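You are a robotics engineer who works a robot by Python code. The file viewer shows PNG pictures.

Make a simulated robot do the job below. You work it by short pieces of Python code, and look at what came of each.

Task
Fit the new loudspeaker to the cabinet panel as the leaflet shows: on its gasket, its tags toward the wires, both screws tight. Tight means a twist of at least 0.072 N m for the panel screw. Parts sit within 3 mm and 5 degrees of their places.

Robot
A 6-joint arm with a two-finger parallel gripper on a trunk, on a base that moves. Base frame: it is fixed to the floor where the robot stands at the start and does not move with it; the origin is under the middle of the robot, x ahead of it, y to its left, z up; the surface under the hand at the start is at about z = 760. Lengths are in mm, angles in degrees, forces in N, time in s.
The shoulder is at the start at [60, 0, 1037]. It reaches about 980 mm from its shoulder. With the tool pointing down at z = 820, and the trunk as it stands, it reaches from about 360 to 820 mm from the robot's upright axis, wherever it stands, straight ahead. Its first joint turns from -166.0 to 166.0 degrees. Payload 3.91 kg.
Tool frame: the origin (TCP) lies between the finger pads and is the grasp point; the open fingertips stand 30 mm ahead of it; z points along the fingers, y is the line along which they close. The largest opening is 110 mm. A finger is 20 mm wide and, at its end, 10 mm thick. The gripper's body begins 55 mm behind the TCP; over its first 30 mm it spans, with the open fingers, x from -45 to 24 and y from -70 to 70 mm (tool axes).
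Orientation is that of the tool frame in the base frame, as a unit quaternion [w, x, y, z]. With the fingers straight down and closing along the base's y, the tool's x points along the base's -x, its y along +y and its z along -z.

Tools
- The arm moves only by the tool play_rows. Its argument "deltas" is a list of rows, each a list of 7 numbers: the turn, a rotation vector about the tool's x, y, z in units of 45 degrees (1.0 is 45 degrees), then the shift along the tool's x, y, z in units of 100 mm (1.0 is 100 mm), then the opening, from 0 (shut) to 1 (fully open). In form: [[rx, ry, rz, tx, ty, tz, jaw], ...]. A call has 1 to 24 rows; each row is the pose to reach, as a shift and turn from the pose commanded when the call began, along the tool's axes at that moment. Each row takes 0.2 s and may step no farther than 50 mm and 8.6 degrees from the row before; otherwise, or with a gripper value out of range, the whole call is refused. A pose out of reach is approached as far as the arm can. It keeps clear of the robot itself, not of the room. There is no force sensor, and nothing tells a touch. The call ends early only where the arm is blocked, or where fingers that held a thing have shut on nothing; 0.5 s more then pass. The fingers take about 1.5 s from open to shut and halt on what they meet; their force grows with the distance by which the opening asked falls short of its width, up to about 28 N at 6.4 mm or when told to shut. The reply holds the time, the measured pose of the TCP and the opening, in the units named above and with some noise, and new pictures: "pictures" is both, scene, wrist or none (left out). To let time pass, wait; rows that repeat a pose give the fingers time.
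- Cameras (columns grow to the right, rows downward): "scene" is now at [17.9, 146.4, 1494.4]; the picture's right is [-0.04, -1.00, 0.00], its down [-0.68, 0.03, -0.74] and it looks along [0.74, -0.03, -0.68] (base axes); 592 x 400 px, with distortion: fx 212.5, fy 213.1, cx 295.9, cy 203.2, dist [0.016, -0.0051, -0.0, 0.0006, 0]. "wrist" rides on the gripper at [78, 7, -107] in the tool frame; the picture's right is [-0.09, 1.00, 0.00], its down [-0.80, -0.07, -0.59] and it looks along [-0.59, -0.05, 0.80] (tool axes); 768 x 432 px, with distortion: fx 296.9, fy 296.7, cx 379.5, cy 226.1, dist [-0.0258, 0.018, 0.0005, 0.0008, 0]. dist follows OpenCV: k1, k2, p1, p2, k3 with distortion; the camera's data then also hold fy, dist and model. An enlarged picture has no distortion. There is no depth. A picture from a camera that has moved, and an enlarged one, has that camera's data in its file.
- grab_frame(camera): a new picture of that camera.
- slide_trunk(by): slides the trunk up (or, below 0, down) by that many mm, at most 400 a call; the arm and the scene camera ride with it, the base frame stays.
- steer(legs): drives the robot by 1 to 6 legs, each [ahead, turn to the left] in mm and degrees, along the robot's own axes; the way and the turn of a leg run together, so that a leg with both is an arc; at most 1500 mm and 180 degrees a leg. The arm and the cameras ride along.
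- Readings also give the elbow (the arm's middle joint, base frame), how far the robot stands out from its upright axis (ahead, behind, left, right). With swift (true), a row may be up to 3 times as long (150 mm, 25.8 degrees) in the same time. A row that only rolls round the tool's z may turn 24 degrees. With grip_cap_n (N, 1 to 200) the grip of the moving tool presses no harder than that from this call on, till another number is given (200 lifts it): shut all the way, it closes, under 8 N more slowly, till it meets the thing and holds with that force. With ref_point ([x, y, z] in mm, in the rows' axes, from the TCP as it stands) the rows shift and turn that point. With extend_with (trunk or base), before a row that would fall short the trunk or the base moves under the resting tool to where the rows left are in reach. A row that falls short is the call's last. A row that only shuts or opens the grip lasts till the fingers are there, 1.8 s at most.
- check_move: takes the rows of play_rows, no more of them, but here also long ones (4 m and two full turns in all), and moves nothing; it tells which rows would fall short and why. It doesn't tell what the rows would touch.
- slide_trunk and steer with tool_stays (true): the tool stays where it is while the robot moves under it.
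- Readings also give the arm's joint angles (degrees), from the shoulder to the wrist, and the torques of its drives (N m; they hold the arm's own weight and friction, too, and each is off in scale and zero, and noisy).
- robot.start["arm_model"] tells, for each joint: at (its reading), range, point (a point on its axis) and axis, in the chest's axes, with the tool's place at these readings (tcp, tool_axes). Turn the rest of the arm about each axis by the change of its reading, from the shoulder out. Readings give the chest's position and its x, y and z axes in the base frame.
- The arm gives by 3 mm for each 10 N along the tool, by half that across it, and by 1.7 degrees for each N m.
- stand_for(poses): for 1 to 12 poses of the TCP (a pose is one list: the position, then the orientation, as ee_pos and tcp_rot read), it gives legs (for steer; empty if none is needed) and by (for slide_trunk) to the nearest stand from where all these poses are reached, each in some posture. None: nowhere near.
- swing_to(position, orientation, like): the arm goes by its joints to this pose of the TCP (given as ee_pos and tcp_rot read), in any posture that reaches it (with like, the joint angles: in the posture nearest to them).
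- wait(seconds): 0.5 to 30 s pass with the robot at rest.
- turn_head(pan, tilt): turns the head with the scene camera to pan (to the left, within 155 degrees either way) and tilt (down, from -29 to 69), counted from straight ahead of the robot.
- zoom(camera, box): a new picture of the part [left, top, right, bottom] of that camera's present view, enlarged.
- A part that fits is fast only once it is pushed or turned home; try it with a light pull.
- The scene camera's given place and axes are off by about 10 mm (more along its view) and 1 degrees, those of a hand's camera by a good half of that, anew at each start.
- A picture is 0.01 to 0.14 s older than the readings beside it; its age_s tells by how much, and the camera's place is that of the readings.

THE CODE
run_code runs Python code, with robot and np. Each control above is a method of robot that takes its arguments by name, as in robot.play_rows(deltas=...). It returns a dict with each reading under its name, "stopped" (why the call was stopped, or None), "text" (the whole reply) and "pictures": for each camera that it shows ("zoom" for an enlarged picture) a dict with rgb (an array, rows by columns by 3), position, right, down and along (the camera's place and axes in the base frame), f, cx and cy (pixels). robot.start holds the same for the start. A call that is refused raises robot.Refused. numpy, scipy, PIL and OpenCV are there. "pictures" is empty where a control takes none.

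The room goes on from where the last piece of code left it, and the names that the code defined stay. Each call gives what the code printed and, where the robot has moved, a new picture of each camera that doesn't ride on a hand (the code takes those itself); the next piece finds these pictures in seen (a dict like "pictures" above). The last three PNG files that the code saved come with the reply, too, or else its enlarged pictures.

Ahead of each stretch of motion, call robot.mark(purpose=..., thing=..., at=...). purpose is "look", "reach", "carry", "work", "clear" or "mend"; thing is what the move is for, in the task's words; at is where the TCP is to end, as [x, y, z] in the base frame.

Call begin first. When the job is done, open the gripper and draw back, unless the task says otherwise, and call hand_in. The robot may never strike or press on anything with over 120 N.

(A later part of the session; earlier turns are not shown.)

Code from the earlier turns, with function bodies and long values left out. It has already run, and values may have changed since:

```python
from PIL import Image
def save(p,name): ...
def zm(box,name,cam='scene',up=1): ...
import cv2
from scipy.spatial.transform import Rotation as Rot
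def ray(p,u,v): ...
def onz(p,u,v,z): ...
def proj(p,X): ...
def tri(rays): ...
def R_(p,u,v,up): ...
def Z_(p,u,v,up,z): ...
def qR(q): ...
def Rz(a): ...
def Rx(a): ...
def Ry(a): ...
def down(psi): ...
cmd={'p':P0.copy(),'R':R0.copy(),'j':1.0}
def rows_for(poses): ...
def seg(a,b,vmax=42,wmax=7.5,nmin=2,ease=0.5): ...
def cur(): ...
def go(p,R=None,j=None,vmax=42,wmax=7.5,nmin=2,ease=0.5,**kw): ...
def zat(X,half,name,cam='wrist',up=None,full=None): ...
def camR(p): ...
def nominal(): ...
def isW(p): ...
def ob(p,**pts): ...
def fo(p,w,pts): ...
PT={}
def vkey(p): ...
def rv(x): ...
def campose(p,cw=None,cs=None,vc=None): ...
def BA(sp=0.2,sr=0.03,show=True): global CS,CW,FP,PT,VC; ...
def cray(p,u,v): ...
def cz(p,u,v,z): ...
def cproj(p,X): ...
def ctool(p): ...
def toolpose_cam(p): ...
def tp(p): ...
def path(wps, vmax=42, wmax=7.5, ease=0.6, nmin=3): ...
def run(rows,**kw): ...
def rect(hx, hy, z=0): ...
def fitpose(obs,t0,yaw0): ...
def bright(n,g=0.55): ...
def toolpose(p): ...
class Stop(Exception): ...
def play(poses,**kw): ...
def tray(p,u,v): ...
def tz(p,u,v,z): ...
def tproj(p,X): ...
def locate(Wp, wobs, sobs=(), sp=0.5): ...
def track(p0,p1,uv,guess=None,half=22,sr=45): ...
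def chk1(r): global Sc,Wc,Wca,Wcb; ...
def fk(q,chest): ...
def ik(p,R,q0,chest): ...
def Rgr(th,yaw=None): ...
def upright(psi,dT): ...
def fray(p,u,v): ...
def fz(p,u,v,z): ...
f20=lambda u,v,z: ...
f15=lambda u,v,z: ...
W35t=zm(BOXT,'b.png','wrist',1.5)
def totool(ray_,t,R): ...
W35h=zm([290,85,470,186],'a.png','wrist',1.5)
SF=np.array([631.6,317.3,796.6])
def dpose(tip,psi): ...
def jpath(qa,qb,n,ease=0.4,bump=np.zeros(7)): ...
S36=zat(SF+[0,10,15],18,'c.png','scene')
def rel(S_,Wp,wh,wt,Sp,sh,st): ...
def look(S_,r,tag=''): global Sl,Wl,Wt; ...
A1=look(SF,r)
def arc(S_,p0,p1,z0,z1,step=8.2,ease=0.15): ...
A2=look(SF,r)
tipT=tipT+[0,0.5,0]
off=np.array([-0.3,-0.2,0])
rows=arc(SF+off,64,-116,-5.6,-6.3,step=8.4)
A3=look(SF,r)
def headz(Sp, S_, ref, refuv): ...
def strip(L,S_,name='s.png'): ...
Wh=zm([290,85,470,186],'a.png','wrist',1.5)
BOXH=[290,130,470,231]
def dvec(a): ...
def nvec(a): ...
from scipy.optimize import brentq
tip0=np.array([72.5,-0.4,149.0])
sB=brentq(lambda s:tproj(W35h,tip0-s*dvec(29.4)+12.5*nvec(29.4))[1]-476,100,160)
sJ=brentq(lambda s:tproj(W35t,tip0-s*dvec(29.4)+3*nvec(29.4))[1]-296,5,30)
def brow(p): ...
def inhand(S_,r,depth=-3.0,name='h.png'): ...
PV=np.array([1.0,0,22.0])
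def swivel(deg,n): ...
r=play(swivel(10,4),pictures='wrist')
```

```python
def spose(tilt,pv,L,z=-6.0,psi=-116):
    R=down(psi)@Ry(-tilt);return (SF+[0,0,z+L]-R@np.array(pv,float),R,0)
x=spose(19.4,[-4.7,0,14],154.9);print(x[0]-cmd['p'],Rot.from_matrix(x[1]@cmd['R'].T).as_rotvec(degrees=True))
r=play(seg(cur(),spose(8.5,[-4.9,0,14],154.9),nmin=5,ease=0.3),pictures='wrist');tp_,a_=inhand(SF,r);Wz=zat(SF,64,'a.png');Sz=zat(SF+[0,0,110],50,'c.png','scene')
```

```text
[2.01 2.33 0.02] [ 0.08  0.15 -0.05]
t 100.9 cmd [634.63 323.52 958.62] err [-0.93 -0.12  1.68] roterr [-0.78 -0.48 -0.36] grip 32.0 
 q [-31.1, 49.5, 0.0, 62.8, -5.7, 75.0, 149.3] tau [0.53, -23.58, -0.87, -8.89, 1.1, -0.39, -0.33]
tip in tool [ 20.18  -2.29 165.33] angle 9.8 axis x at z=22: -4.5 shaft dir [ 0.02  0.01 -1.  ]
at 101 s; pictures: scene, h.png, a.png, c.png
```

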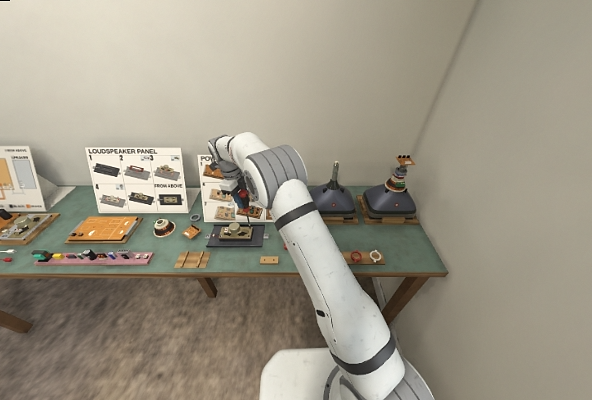

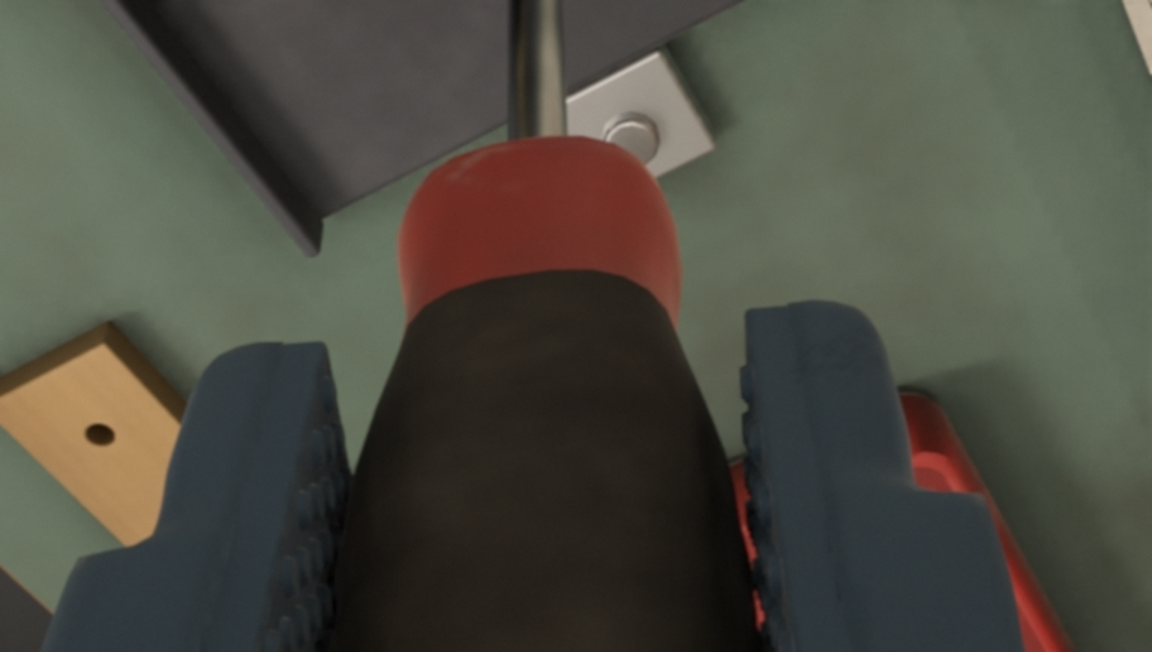

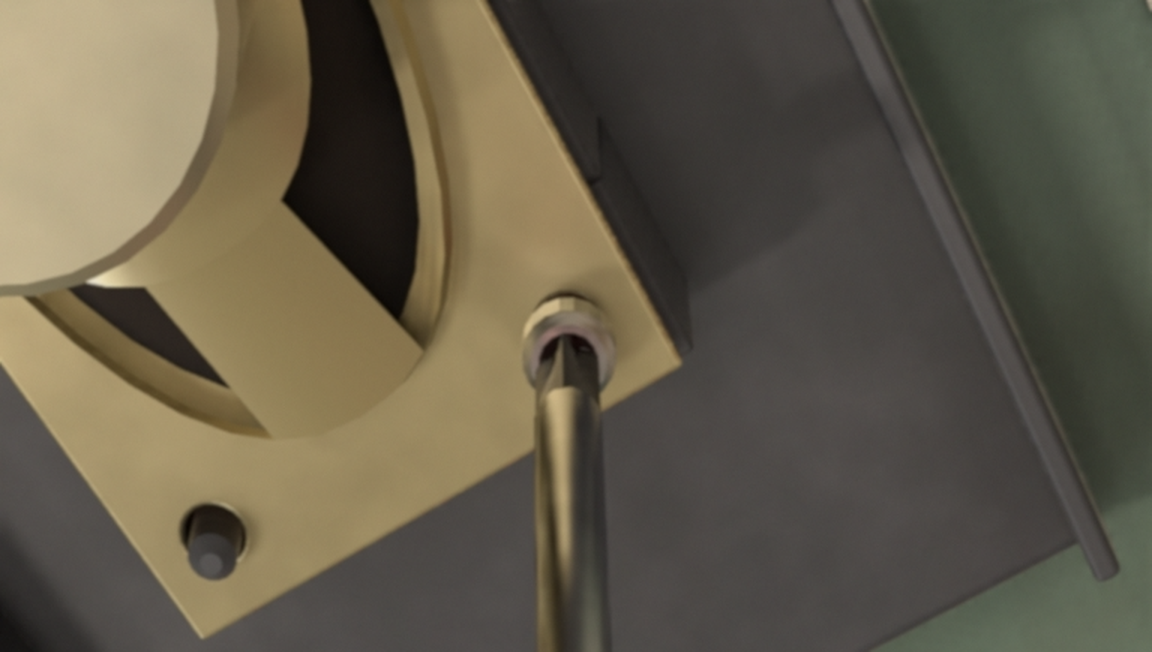

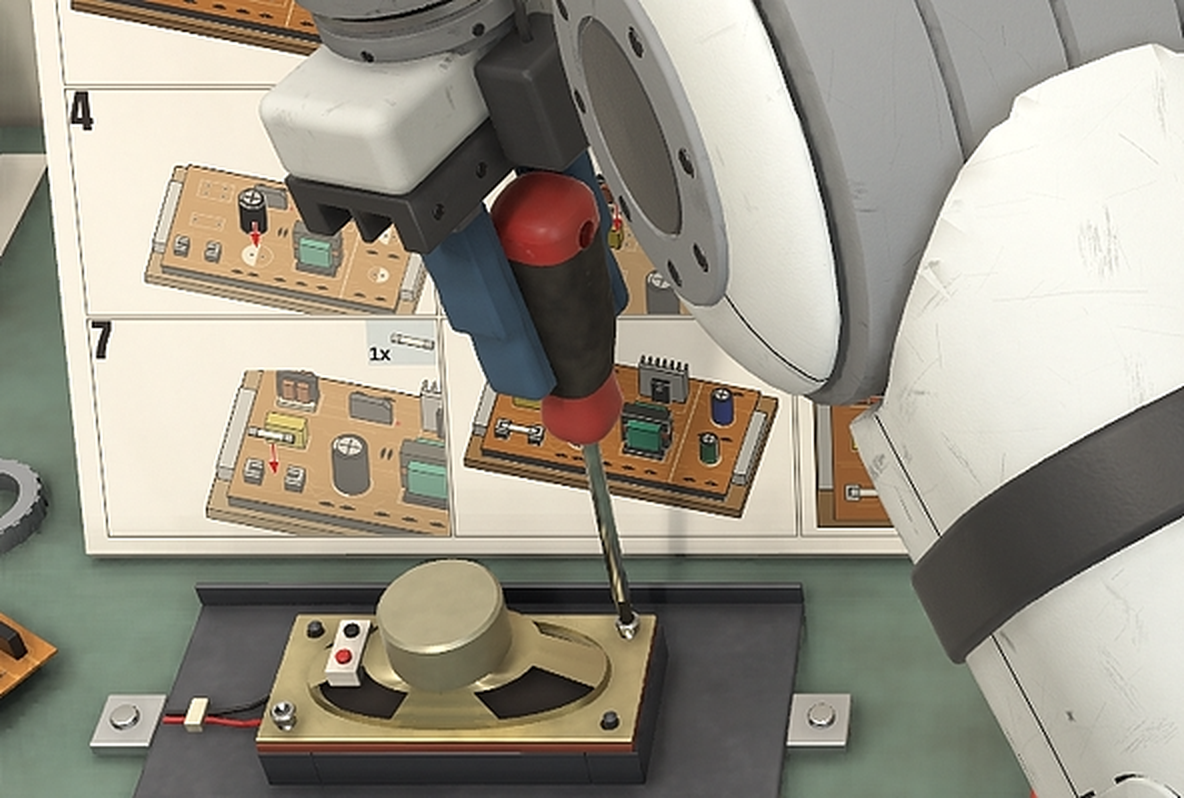

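```python
from PIL import ImageDraw
def overlay(tp_,a_,r,name='c.png'):
    Sz=zat(cmd['p']+[0,0,-10],26,name,'scene');t,R=toolpose(r['pictures']['wrist']);im=Image.open(name);d=ImageDraw.Draw(im);w_=r['grip_width']/2+.6
    P=lambda X:tuple(cproj(Sz,t+R@np.array(X,float)))
    for sy in(-1,1):d.line([P([-9.8,sy*w_,-40]),P([-9.8,sy*w_,30]),P([9.8,sy*w_,30]),P([9.8,sy*w_,-40])],fill='yellow')
    T=tp_*[1,0,1]
    for s_,r_ in[(104,3),(110,13.3),(150,16),(189,16)]:
        c=T-s_*dvec(a_);d.line([P(c+r_*(np.cos(b)*nvec(a_)+np.sin(b)*np.array([0,1,0]))) for b in np.linspace(0,6.3,40)],fill='lime')
    im.save(name);return Sz
Sz=overlay(tp_,a_,r)
Wb=zm([290,210,470,311],'b.png','wrist',1.5)
print(tz(Wz,568,355,tp_[2]-3))
```

```text
[ 19.81  -2.2  162.33]
at 101 s; pictures: c.png, b.png
```

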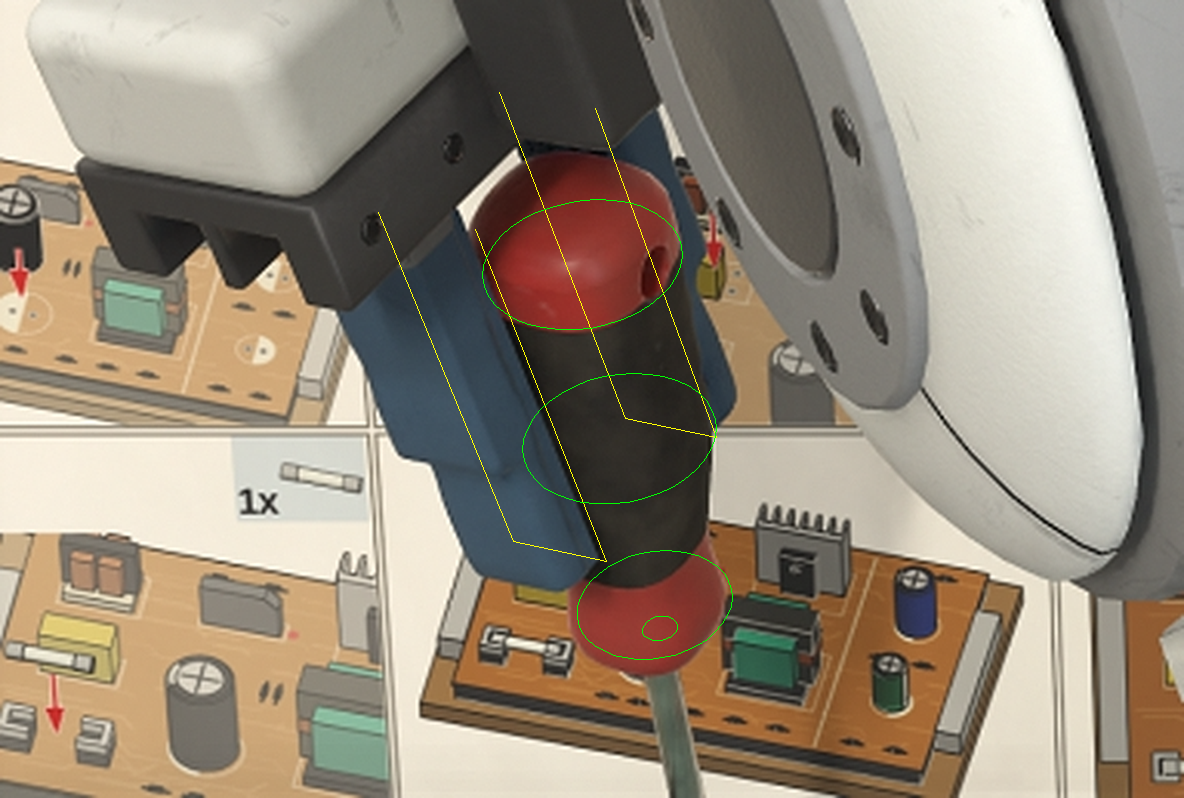

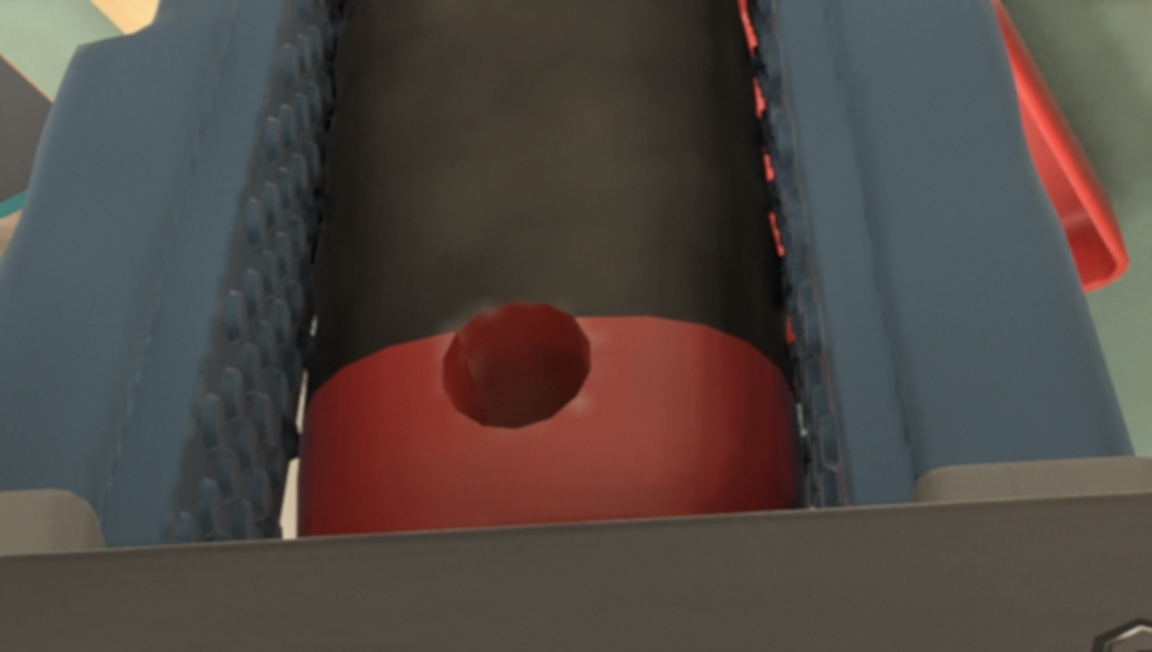

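```python
x=spose(8.5,[-6.9,0,8],159.7);print(x[0]-cmd['p'])
r=play(seg(cur(),spose(0,[0,0,8],159.7,z=-5.6),nmin=5,ease=0.4),pictures='wrist');tp_,a_=inhand(SF,r);Wz=zat(SF,64,'a.png');Sz=overlay(tp_,a_,r)
```

```text
[ 0.48  0.98 -1.43]
t 102.3 cmd [631.6 317.3 958.7] err [-0.2  0.3  3.2] roterr [-0.55 -0.21  0.01] grip 31.4 
 q [-29.2, 44.3, 0.0, 72.1, -0.6, 63.7, 145.5] tau [0.42, -23.64, -1.05, -9.05, 0.82, -0.62, -0.23]
tip in tool [  1.49  -1.97 168.57] angle 3.7 axis x at z=22: -8.1 shaft dir [ 0.03  0.05 -1.  ]
at 102 s; pictures: scene, h.png, a.png, c.png
```

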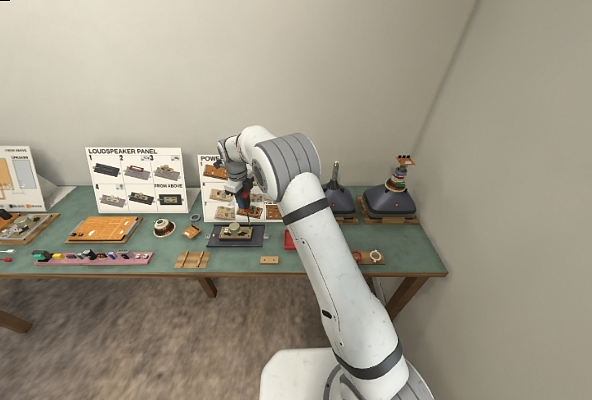

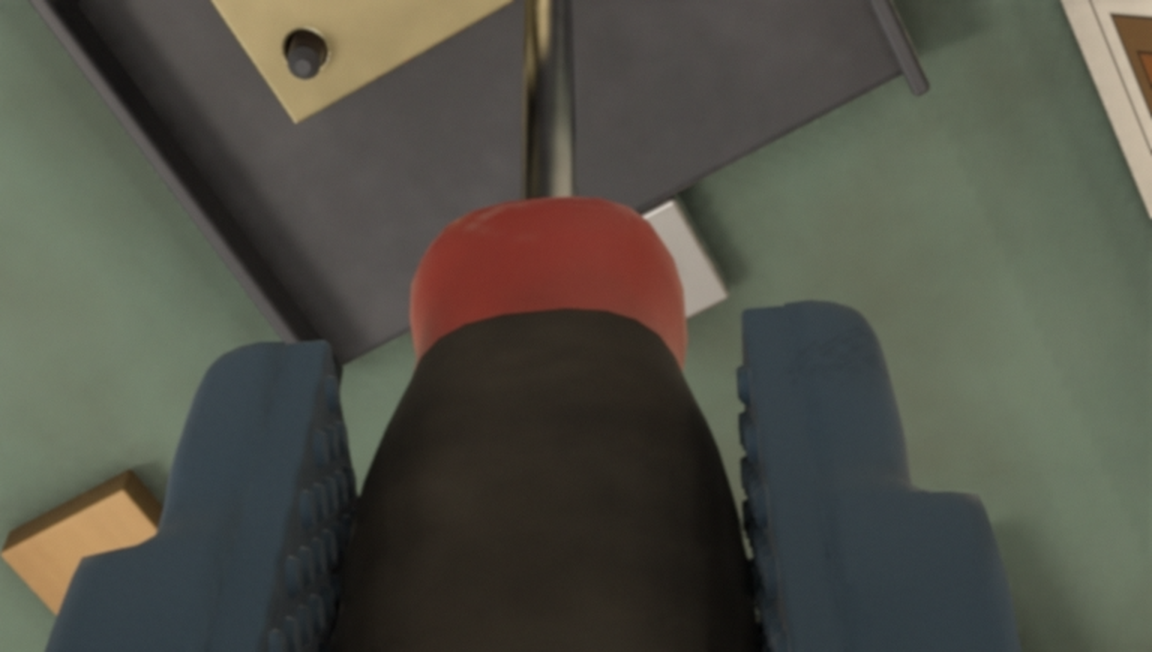

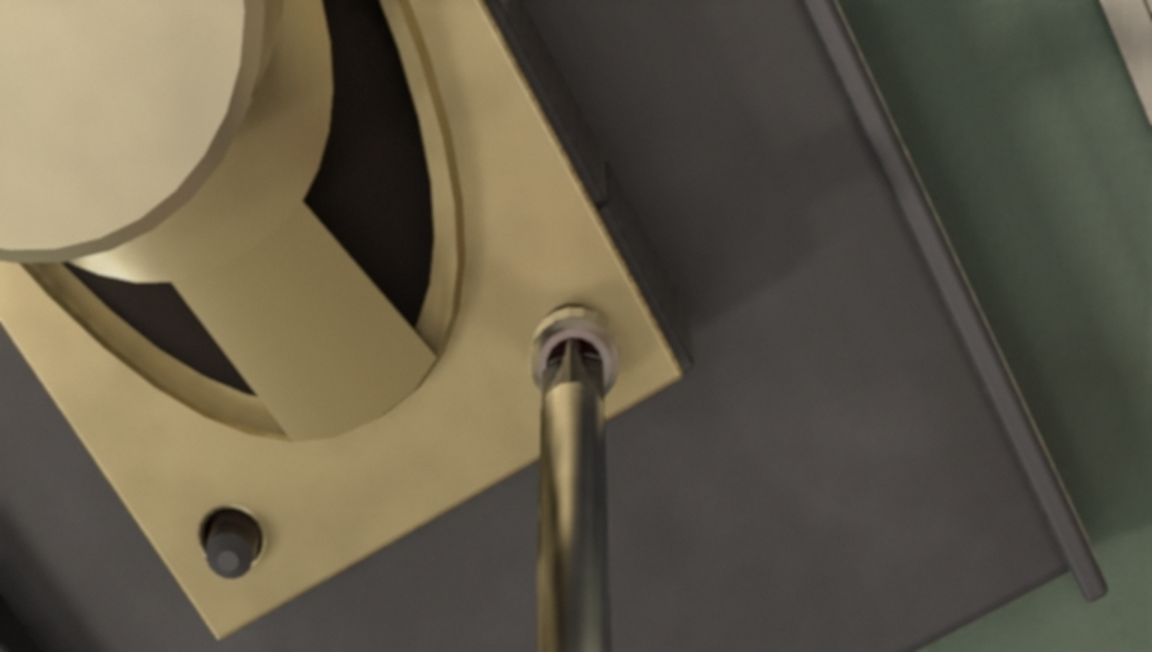

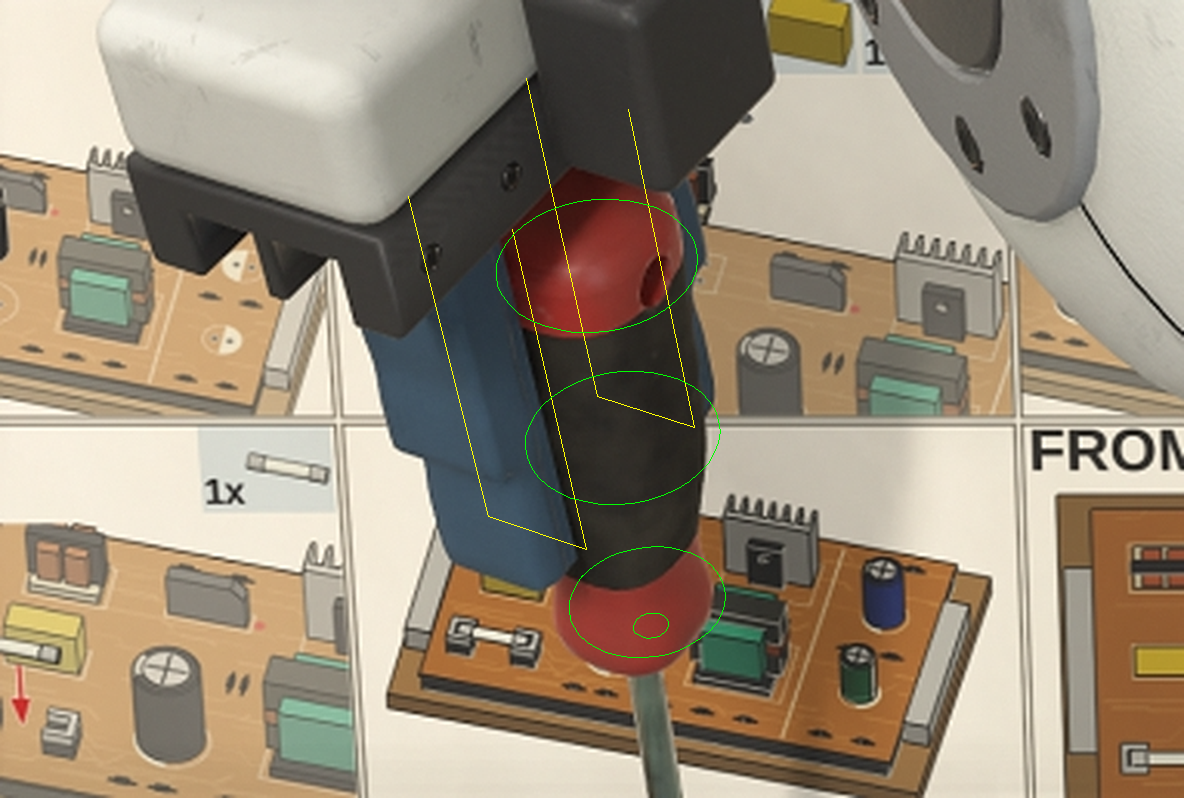

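```python
tipT=np.array([1.3,-1.5,168.0])
def dpose(tip,psi):
    R=down(psi);return (np.array(tip,float)-R@tipT,R,0)
BOXT=[310,85,438,157]
Wb0=zm([290,210,470,311],'b0.png','wrist',1.5);Wt0=zm(BOXT,'x.png','wrist',1.5)
robot.mark(purpose='work',thing='second screw',at=[631.6,317.3,960])
r=play([dpose(SF+[0,0,z],-116) for z in (-3.5,0,3)],pictures='wrist')
Wb1=zm([290,210,470,311],'b.png','wrist',1.5);Wt1=zm(BOXT,'a.png','wrist',1.5);Sz=zat(SF+[0,10,15],18,'c.png','scene');track(Wb0,Wb1,(540,360),sr=15)
```

```text
t 103.1 cmd [632.38 315.47 967.6 ] err [ 1.12  1.33 -1.2 ] roterr [ 0.02 -0.25  0.11] grip 31.4 
 q [-28.9, 44.0, 0.0, 71.8, -0.1, 64.2, 144.9] tau [1.9, -27.51, -0.79, -10.94, 0.14, -0.08, -0.31]
track (540, 360) [539.82 359.7 ] 1.0
at 103 s; pictures: scene, b.png, a.png, c.png
```

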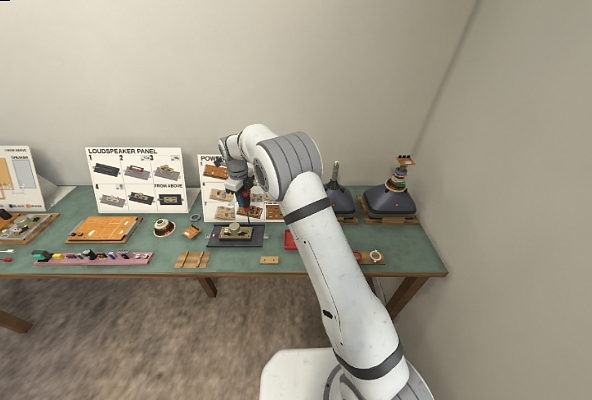

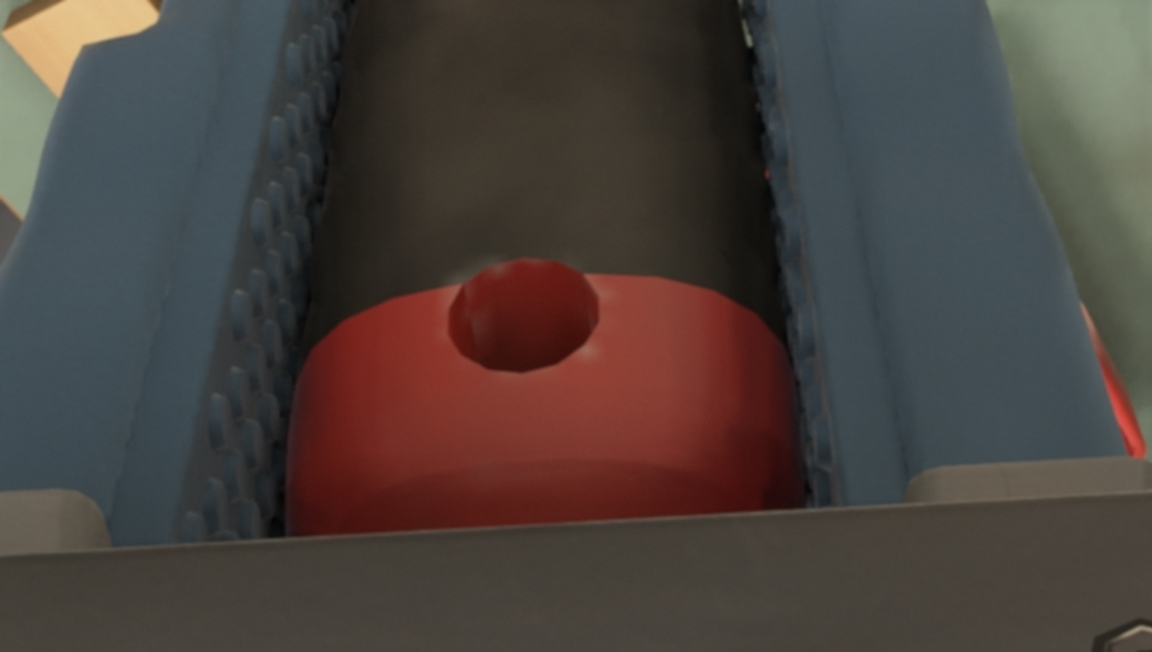

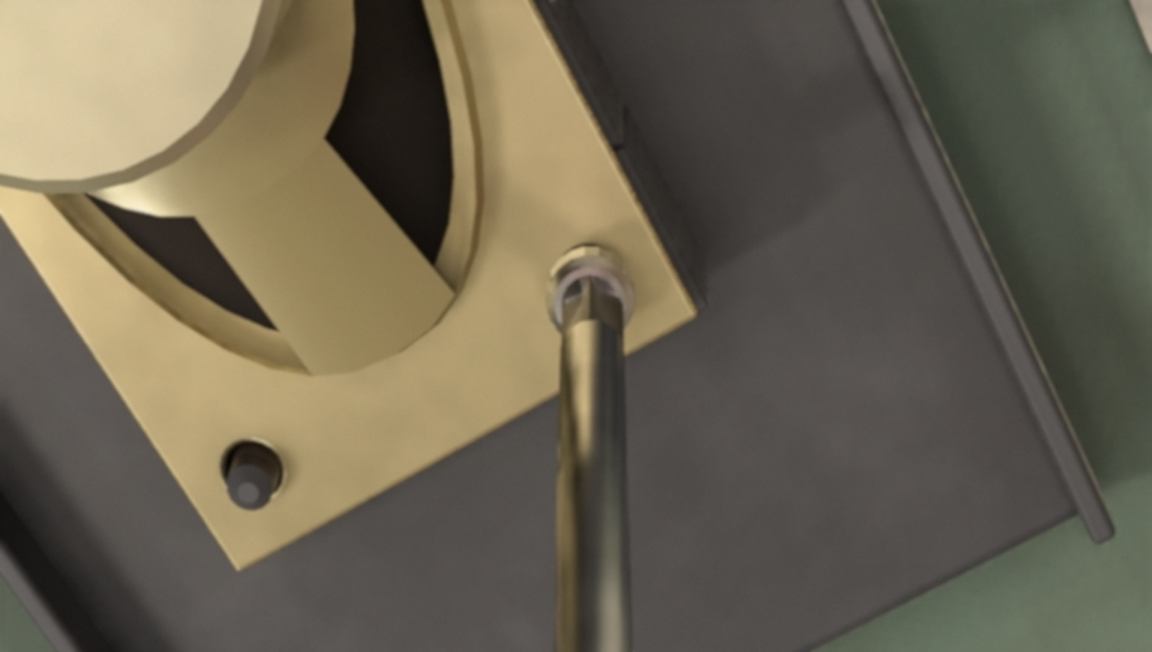

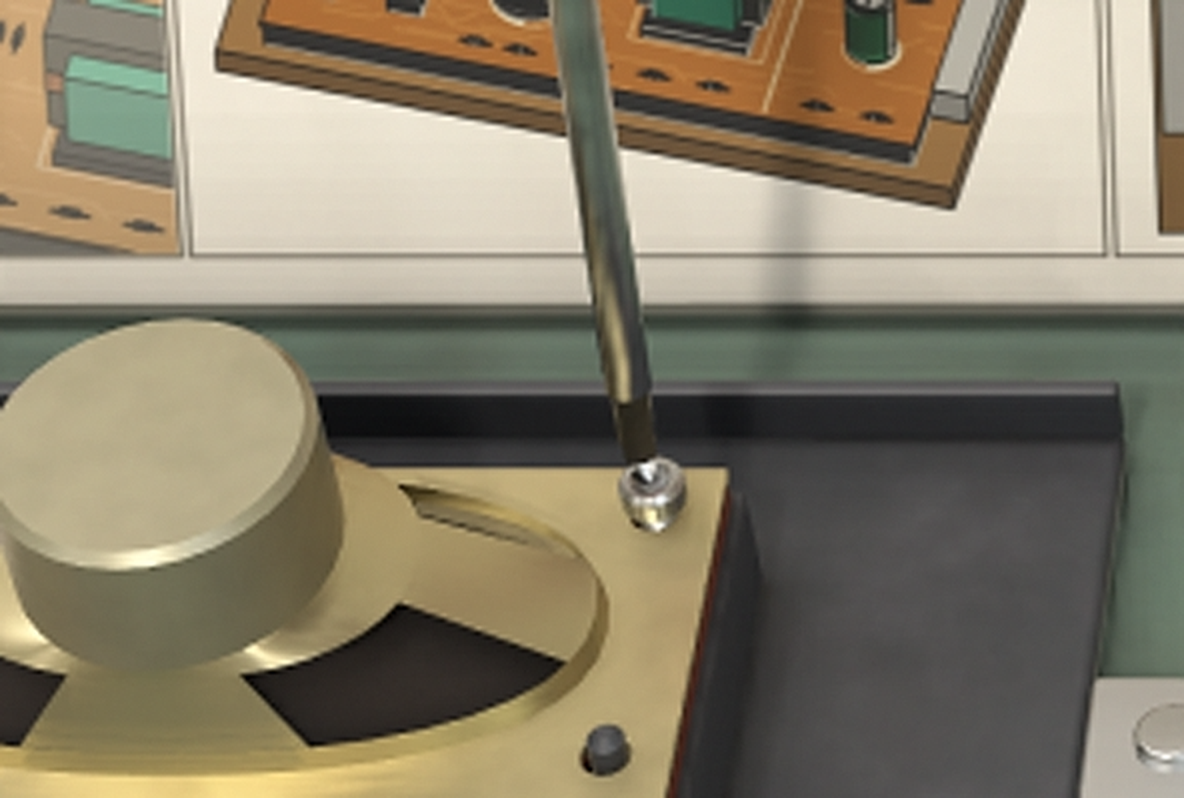

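```python
j_=tz(Wt1,593,333,152.4);print(j_,j_+15.6*dvec(3.7))
tipT=np.array([(j_+15.6*dvec(3.7))[0],j_[1]*1.1,168.0]);print(tipT)
HS=[S36,Sz]
def headdrop(Sp,ref,S_,corner):
    o=[]
    for X,hw,hh in ((S_+[-4.3,-1.2,-1.6],14,6),(corner,14,12)):
        im=[]
        for P_,m in ((ref,0),(Sp,14)):
            u,v=(cproj(P_,X)+.5)/2-.5;M=np.array([[6,0,6*(hw+m)-6*u],[0,6,6*(hh+m)-6*v]]);im.append(cv2.warpAffine(P_['rgb'],M,(12*(hw+m),12*(hh+m)),flags=cv2.INTER_CUBIC))
        _,m,_,l=cv2.minMaxLoc(cv2.matchTemplate(im[1],im[0],cv2.TM_CCOEFF_NORMED));o.append(((np.array(l)-84)/3,m))
    k=(cproj(Sp,S_)-cproj(Sp,S_+[0,0,1]))[1];d=(o[0][0]-o[1][0])[1]/k;print('head sunk',round(d,2),'match',round(o[0][1],2),round(o[1][1],2));return d
headdrop(Sz,S36,SF,PT['pinNRtop'])
off=np.array([-0.3,-0.4,0])
rows=arc(SF+off,-116,159,3,2.5,step=23.5,ease=0.2)+[dpose(SF+off+[0,0,z],159) for z in (0,-2.5,-4.5,-5.8)]
try:
    r=play(rows,pictures='wrist');B1=look(SF,r)
except robot.Refused as e:print(e)
```

```text
[  1.53  -1.31 152.4 ] [  2.53  -1.31 167.97]
[  2.53  -1.45 168.  ]
head sunk 0.69 match 0.94 1.0
t 106.9 cmd [628.42 316.46 958.8 ] err [0.18 1.44 2.8 ] roterr [-0.29 -0.3  -0.32] grip 31.4 
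 q [-29.2, 43.7, 0.0, 73.3, -0.4, 62.9, -129.2] tau [0.45, -23.09, -0.96, -8.29, 0.46, 0.1, -0.22]
tip by readings - screw [ 0.59 -0.62 -2.49]
at 107 s; pictures: scene, v.png
```

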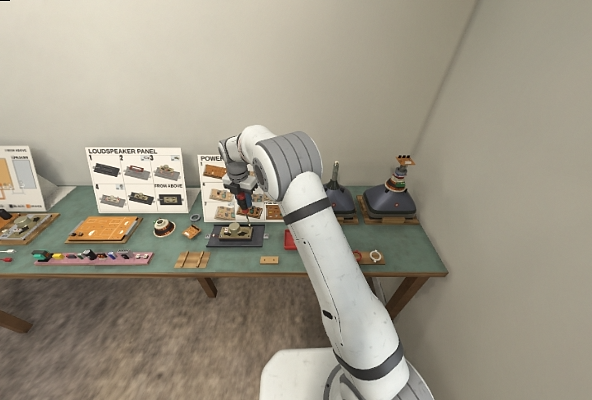

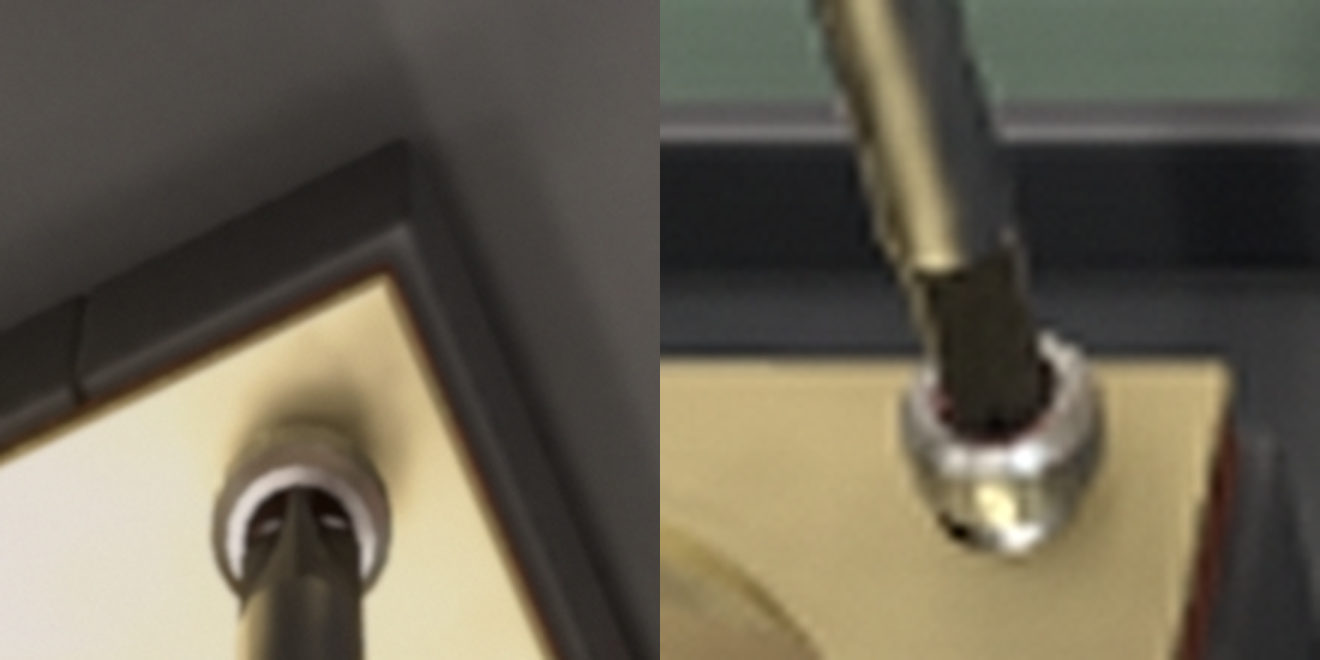

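```python
def gripchk():
    p=robot.zoom(camera='wrist',box=[290,210,470,311])['pictures']['zoom'];a=track(Wb1,p,(524,340),sr=30,half=60)
    p=robot.zoom(camera='wrist',box=BOXH)['pictures']['zoom'];print('boundary row',brow(p));return a
r=play(arc(SF+off,159,-116,-5.9,-6.5,step=20,ease=0.3),pictures='wrist');B2=look(SF,r);gripchk();headdrop(B2[1],S36,SF,PT['pinNRtop']);strip([A1[1],A2[1],B1[1],B2[1]],SF)
```

```text
t 110.6 cmd [631.49 313.99 958.1 ] err [-0.59 -0.99  2.1 ] roterr [ 0.44 -0.27  0.11] grip 31.4 
 q [-28.7, 43.8, 0.0, 73.3, 0.3, 62.6, 144.4] tau [1.67, -22.02, -0.94, -8.48, -0.13, -0.25, -0.21]
tip by readings - screw [ 0.27 -0.46 -3.94]
track (524, 340) [523.39 342.33] 1.0
boundary row 310.75
head sunk 1.17 match 0.92 1.0
at 111 s; pictures: scene, v.png, s.png
```

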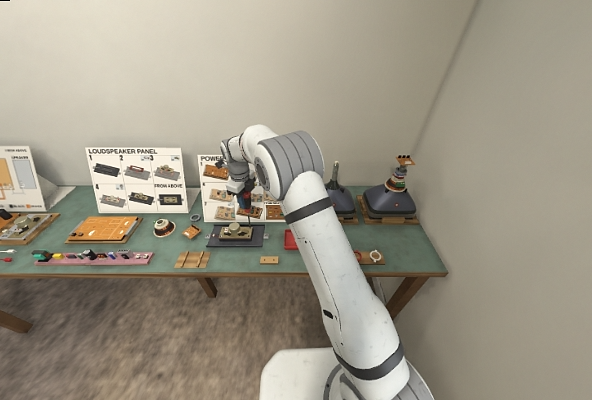

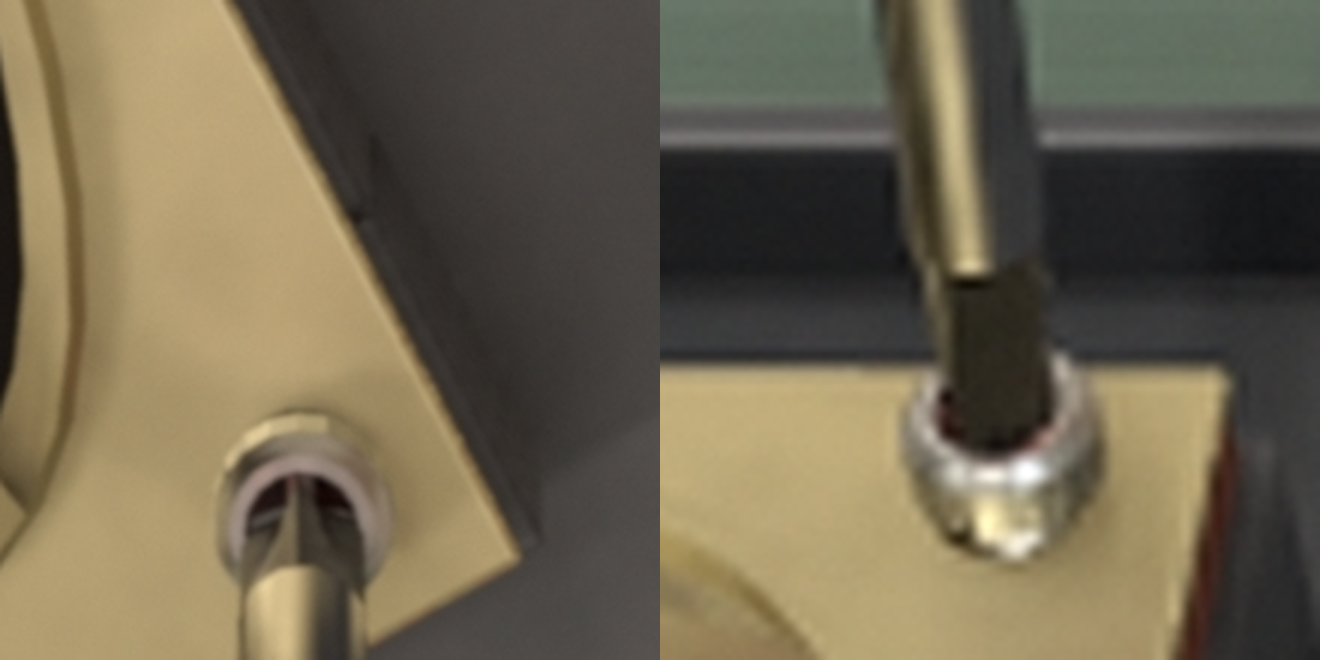

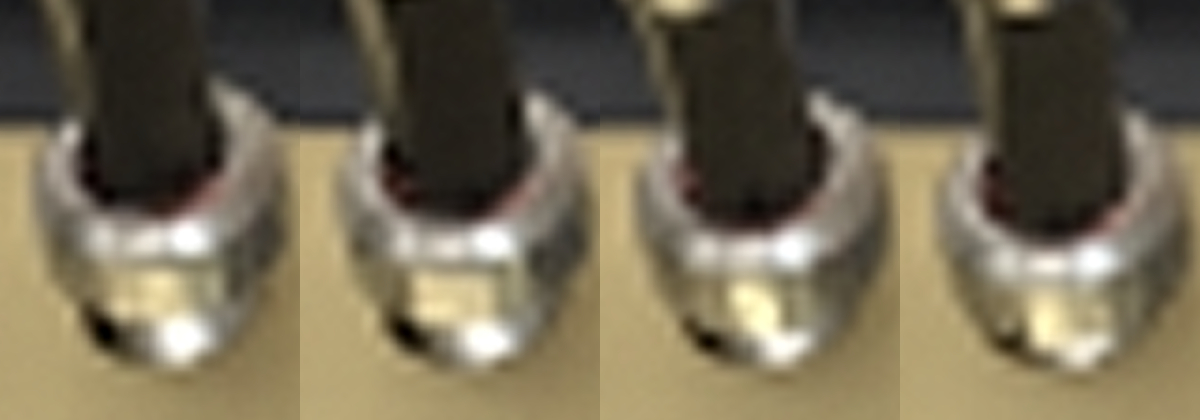

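```python
def back(S_,sunk,p0=-116,p1=159):
    z=-sunk
    return [dpose(S_+[0,0,z-1.5],p0),dpose(S_+[0,0,z+2.5],p0)]+arc(S_,p0,p1,z+3.5,z+3,step=23.5,ease=0.2)+[dpose(S_+[0,0,z+d],p1) for d in (0.5,-2,-4,-5.2)]
def seated(S_,r,sunk):
    t,R=toolpose(r['pictures']['wrist']);e=t+R@tipT-S_;print('tip',e,'depth',round(e[2]+sunk,2));return e[2]+sunk<-0.9 and np.linalg.norm(e[:2])<2.2
sunk=1.2;BS=[]
for i in range(2):
    r=play(back(SF+off,sunk),pictures='wrist')
    if not seated(SF,r,sunk):look(SF,r);break
    r=play(arc(SF+off,159,-116,-5.3-sunk,-5.9-sunk,step=20,ease=0.3),pictures='wrist');B=look(SF,r);BS.append(B);a=gripchk();d=headdrop(B[1],S36,SF,PT['pinNRtop']);sunk+=0.6
    if abs(d-sunk)>0.25 or np.abs(a-[524,340]).max()>10:break
strip([B1[1],B2[1]]+[b[1] for b in BS],SF)
```

```text
t 114.6 cmd [628.42 316.46 958.2 ] err [ 2.08 -0.46  1.4 ] roterr [ 0.    0.   -0.32] grip 31.4 
 q [-29.0, 43.9, 0.0, 72.9, 0.1, 63.2, -129.7] tau [1.79, -23.01, -0.85, -9.3, -0.05, -0.14, -0.23]
tip [ 1.46 -1.59 -4.14] depth -2.94
t 118.2 cmd [631.49 313.99 957.5 ] err [0.41 0.31 2.2 ] roterr [0.19 0.12 0.01] grip 31.4 
 q [-28.7, 44.1, 0.0, 72.6, 0.2, 63.3, 144.5] tau [1.43, -23.23, -0.87, -9.49, 0.02, -0.33, -0.22]
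tip by readings - screw [-0.65 -0.54 -4.55]
track (524, 340) [523.39 342.77] 1.0
boundary row 310.75
head sunk 1.65 match 0.91 1.0
t 122.1 cmd [628.42 316.46 957.6 ] err [ 1.38 -0.06  1.3 ] roterr [-0.13 -0.09 -0.09] grip 31.4 
 q [-29.2, 43.9, 0.0, 73.1, -0.1, 63.0, -129.8] tau [1.53, -23.82, -1.08, -9.19, 0.34, -0.42, -0.28]
tip [ 1.17 -0.97 -5.21] depth -3.41
t 125.8 cmd [631.49 313.99 956.9 ] err [-0.19  0.41  2.7 ] roterr [ 0.32 -0.07 -0.09] grip 31.4 
 q [-28.8, 43.9, 0.0, 73.2, 0.1, 62.7, 144.8] tau [1.41, -23.93, -0.52, -8.97, 0.35, -0.23, -0.23]
tip by readings - screw [-0.66  0.29 -4.8 ]
track (524, 340) [523.33 343.02] 1.0
boundary row 310.75
head sunk 2.21 match 0.87 1.0
at 126 s; pictures: scene, v.png, s.png
```

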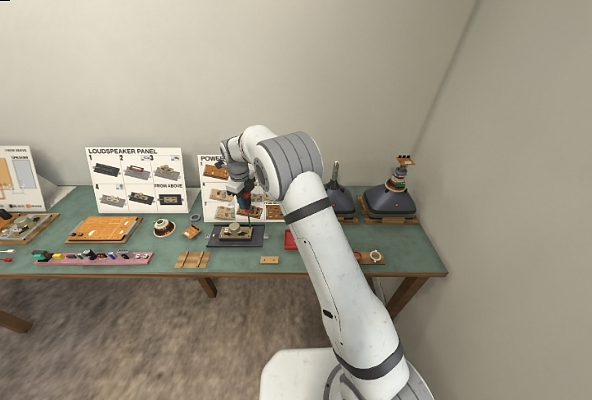

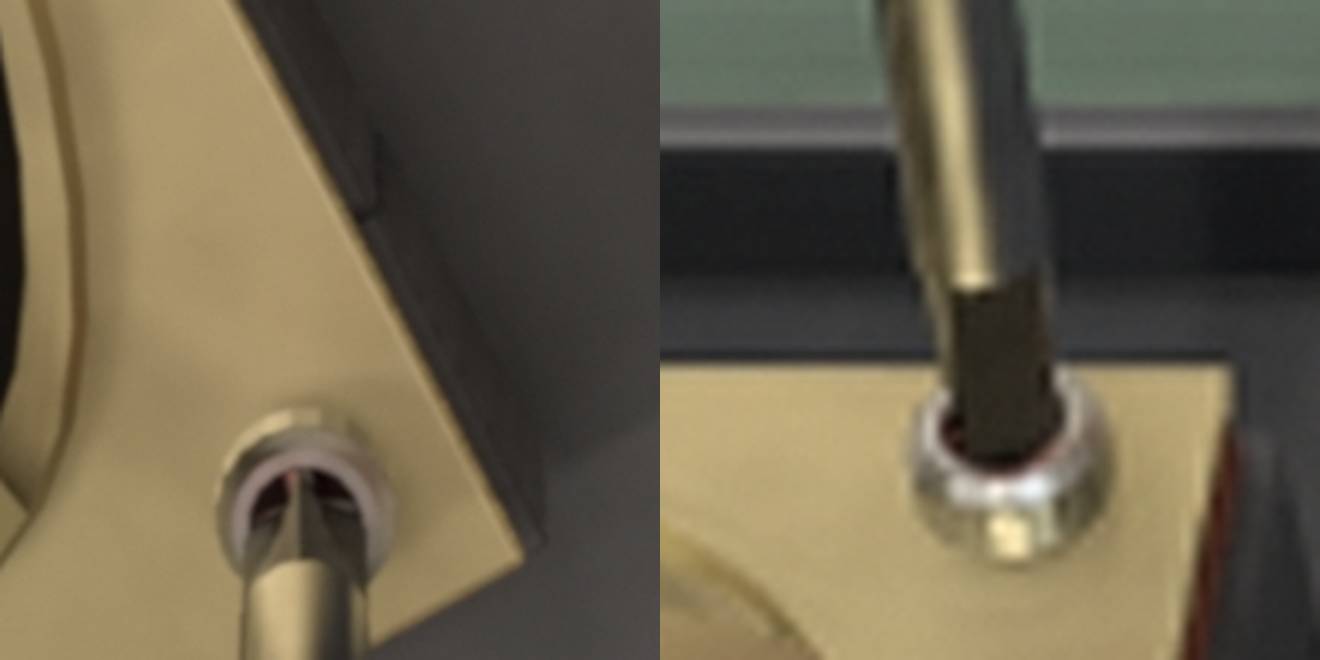

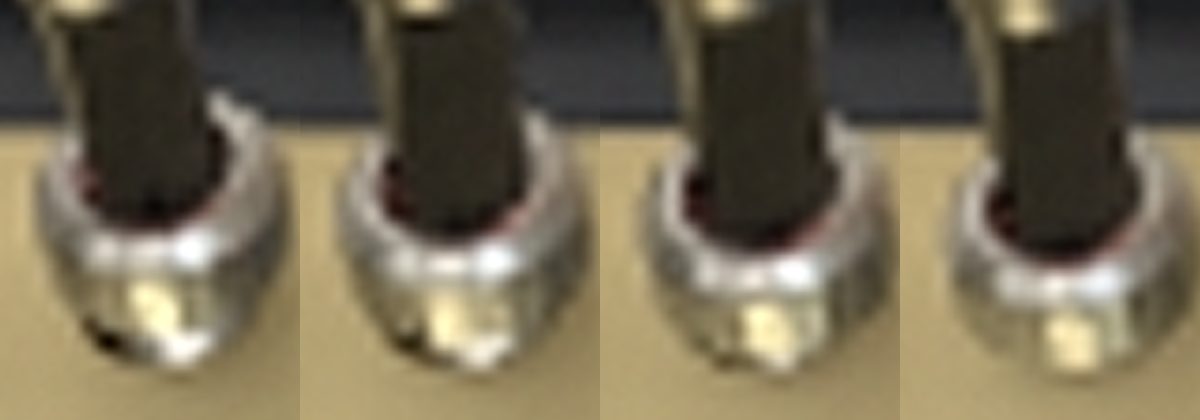

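```python
r=play(back(SF+off,sunk),pictures='wrist')
if seated(SF,r,sunk):
    r=play(arc(SF+off,159,-116,-5.3-sunk,-5.9-sunk,step=20,ease=0.3),pictures='wrist');B=look(SF,r);BS.append(B);a=gripchk();d=headdrop(B[1],B2[1],SF-[0,0,1.2],PT['pinNRtop']);sunk+=0.6
strip([B2[1]]+[b[1] for b in BS],SF)
Sz=zat(SF+[0,0,-3],18,'c.png','scene');im=Image.open('c.png');u,v=cproj(Sz,SF+[0,0,-5]);k=8
im=im.crop((int(u)-60,int(v)-50,int(u)+60,int(v)+50)).resize((120*k,100*k),Image.BICUBIC);d=ImageDraw.Draw(im)
for z,rad,col in [(789.03,4.5,'red'),(796.6-sunk,3.5,'lime')]:
    d.line([tuple((cproj(Sz,[SF[0]+rad*np.cos(b),SF[1]+rad*np.sin(b),z])-[int(u)-60,int(v)-50]+.5)*k) for b in np.linspace(0,6.3,50)],fill=col)
im.save('c.png')
```

```text
t 129.9 cmd [628.42 316.46 957.  ] err [-0.12  0.54  3.2 ] roterr [ 0.2  -0.15 -0.09] grip 31.4 
 q [-29.1, 43.8, 0.0, 73.5, 0.1, 62.6, -129.8] tau [1.32, -23.02, -0.81, -8.93, -0.01, 0.0, -0.19]
tip [ 0.23 -0.11 -4.87] depth -2.47
t 133.5 cmd [631.49 313.99 956.3 ] err [-0.79 -1.09  2.  ] roterr [0.29 0.18 0.27] grip 31.4 
 q [-28.7, 44.1, 0.0, 72.9, 0.3, 63.0, 144.4] tau [1.78, -23.59, -0.74, -9.38, 0.18, -0.25, -0.29]
tip by readings - screw [-1.02 -0.03 -5.64]
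track (524, 340) [523.31 343.33] 1.0
boundary row 310.75
head sunk 1.59 match 0.92 1.0
at 133 s; pictures: scene, v.png, s.png, c.png
```

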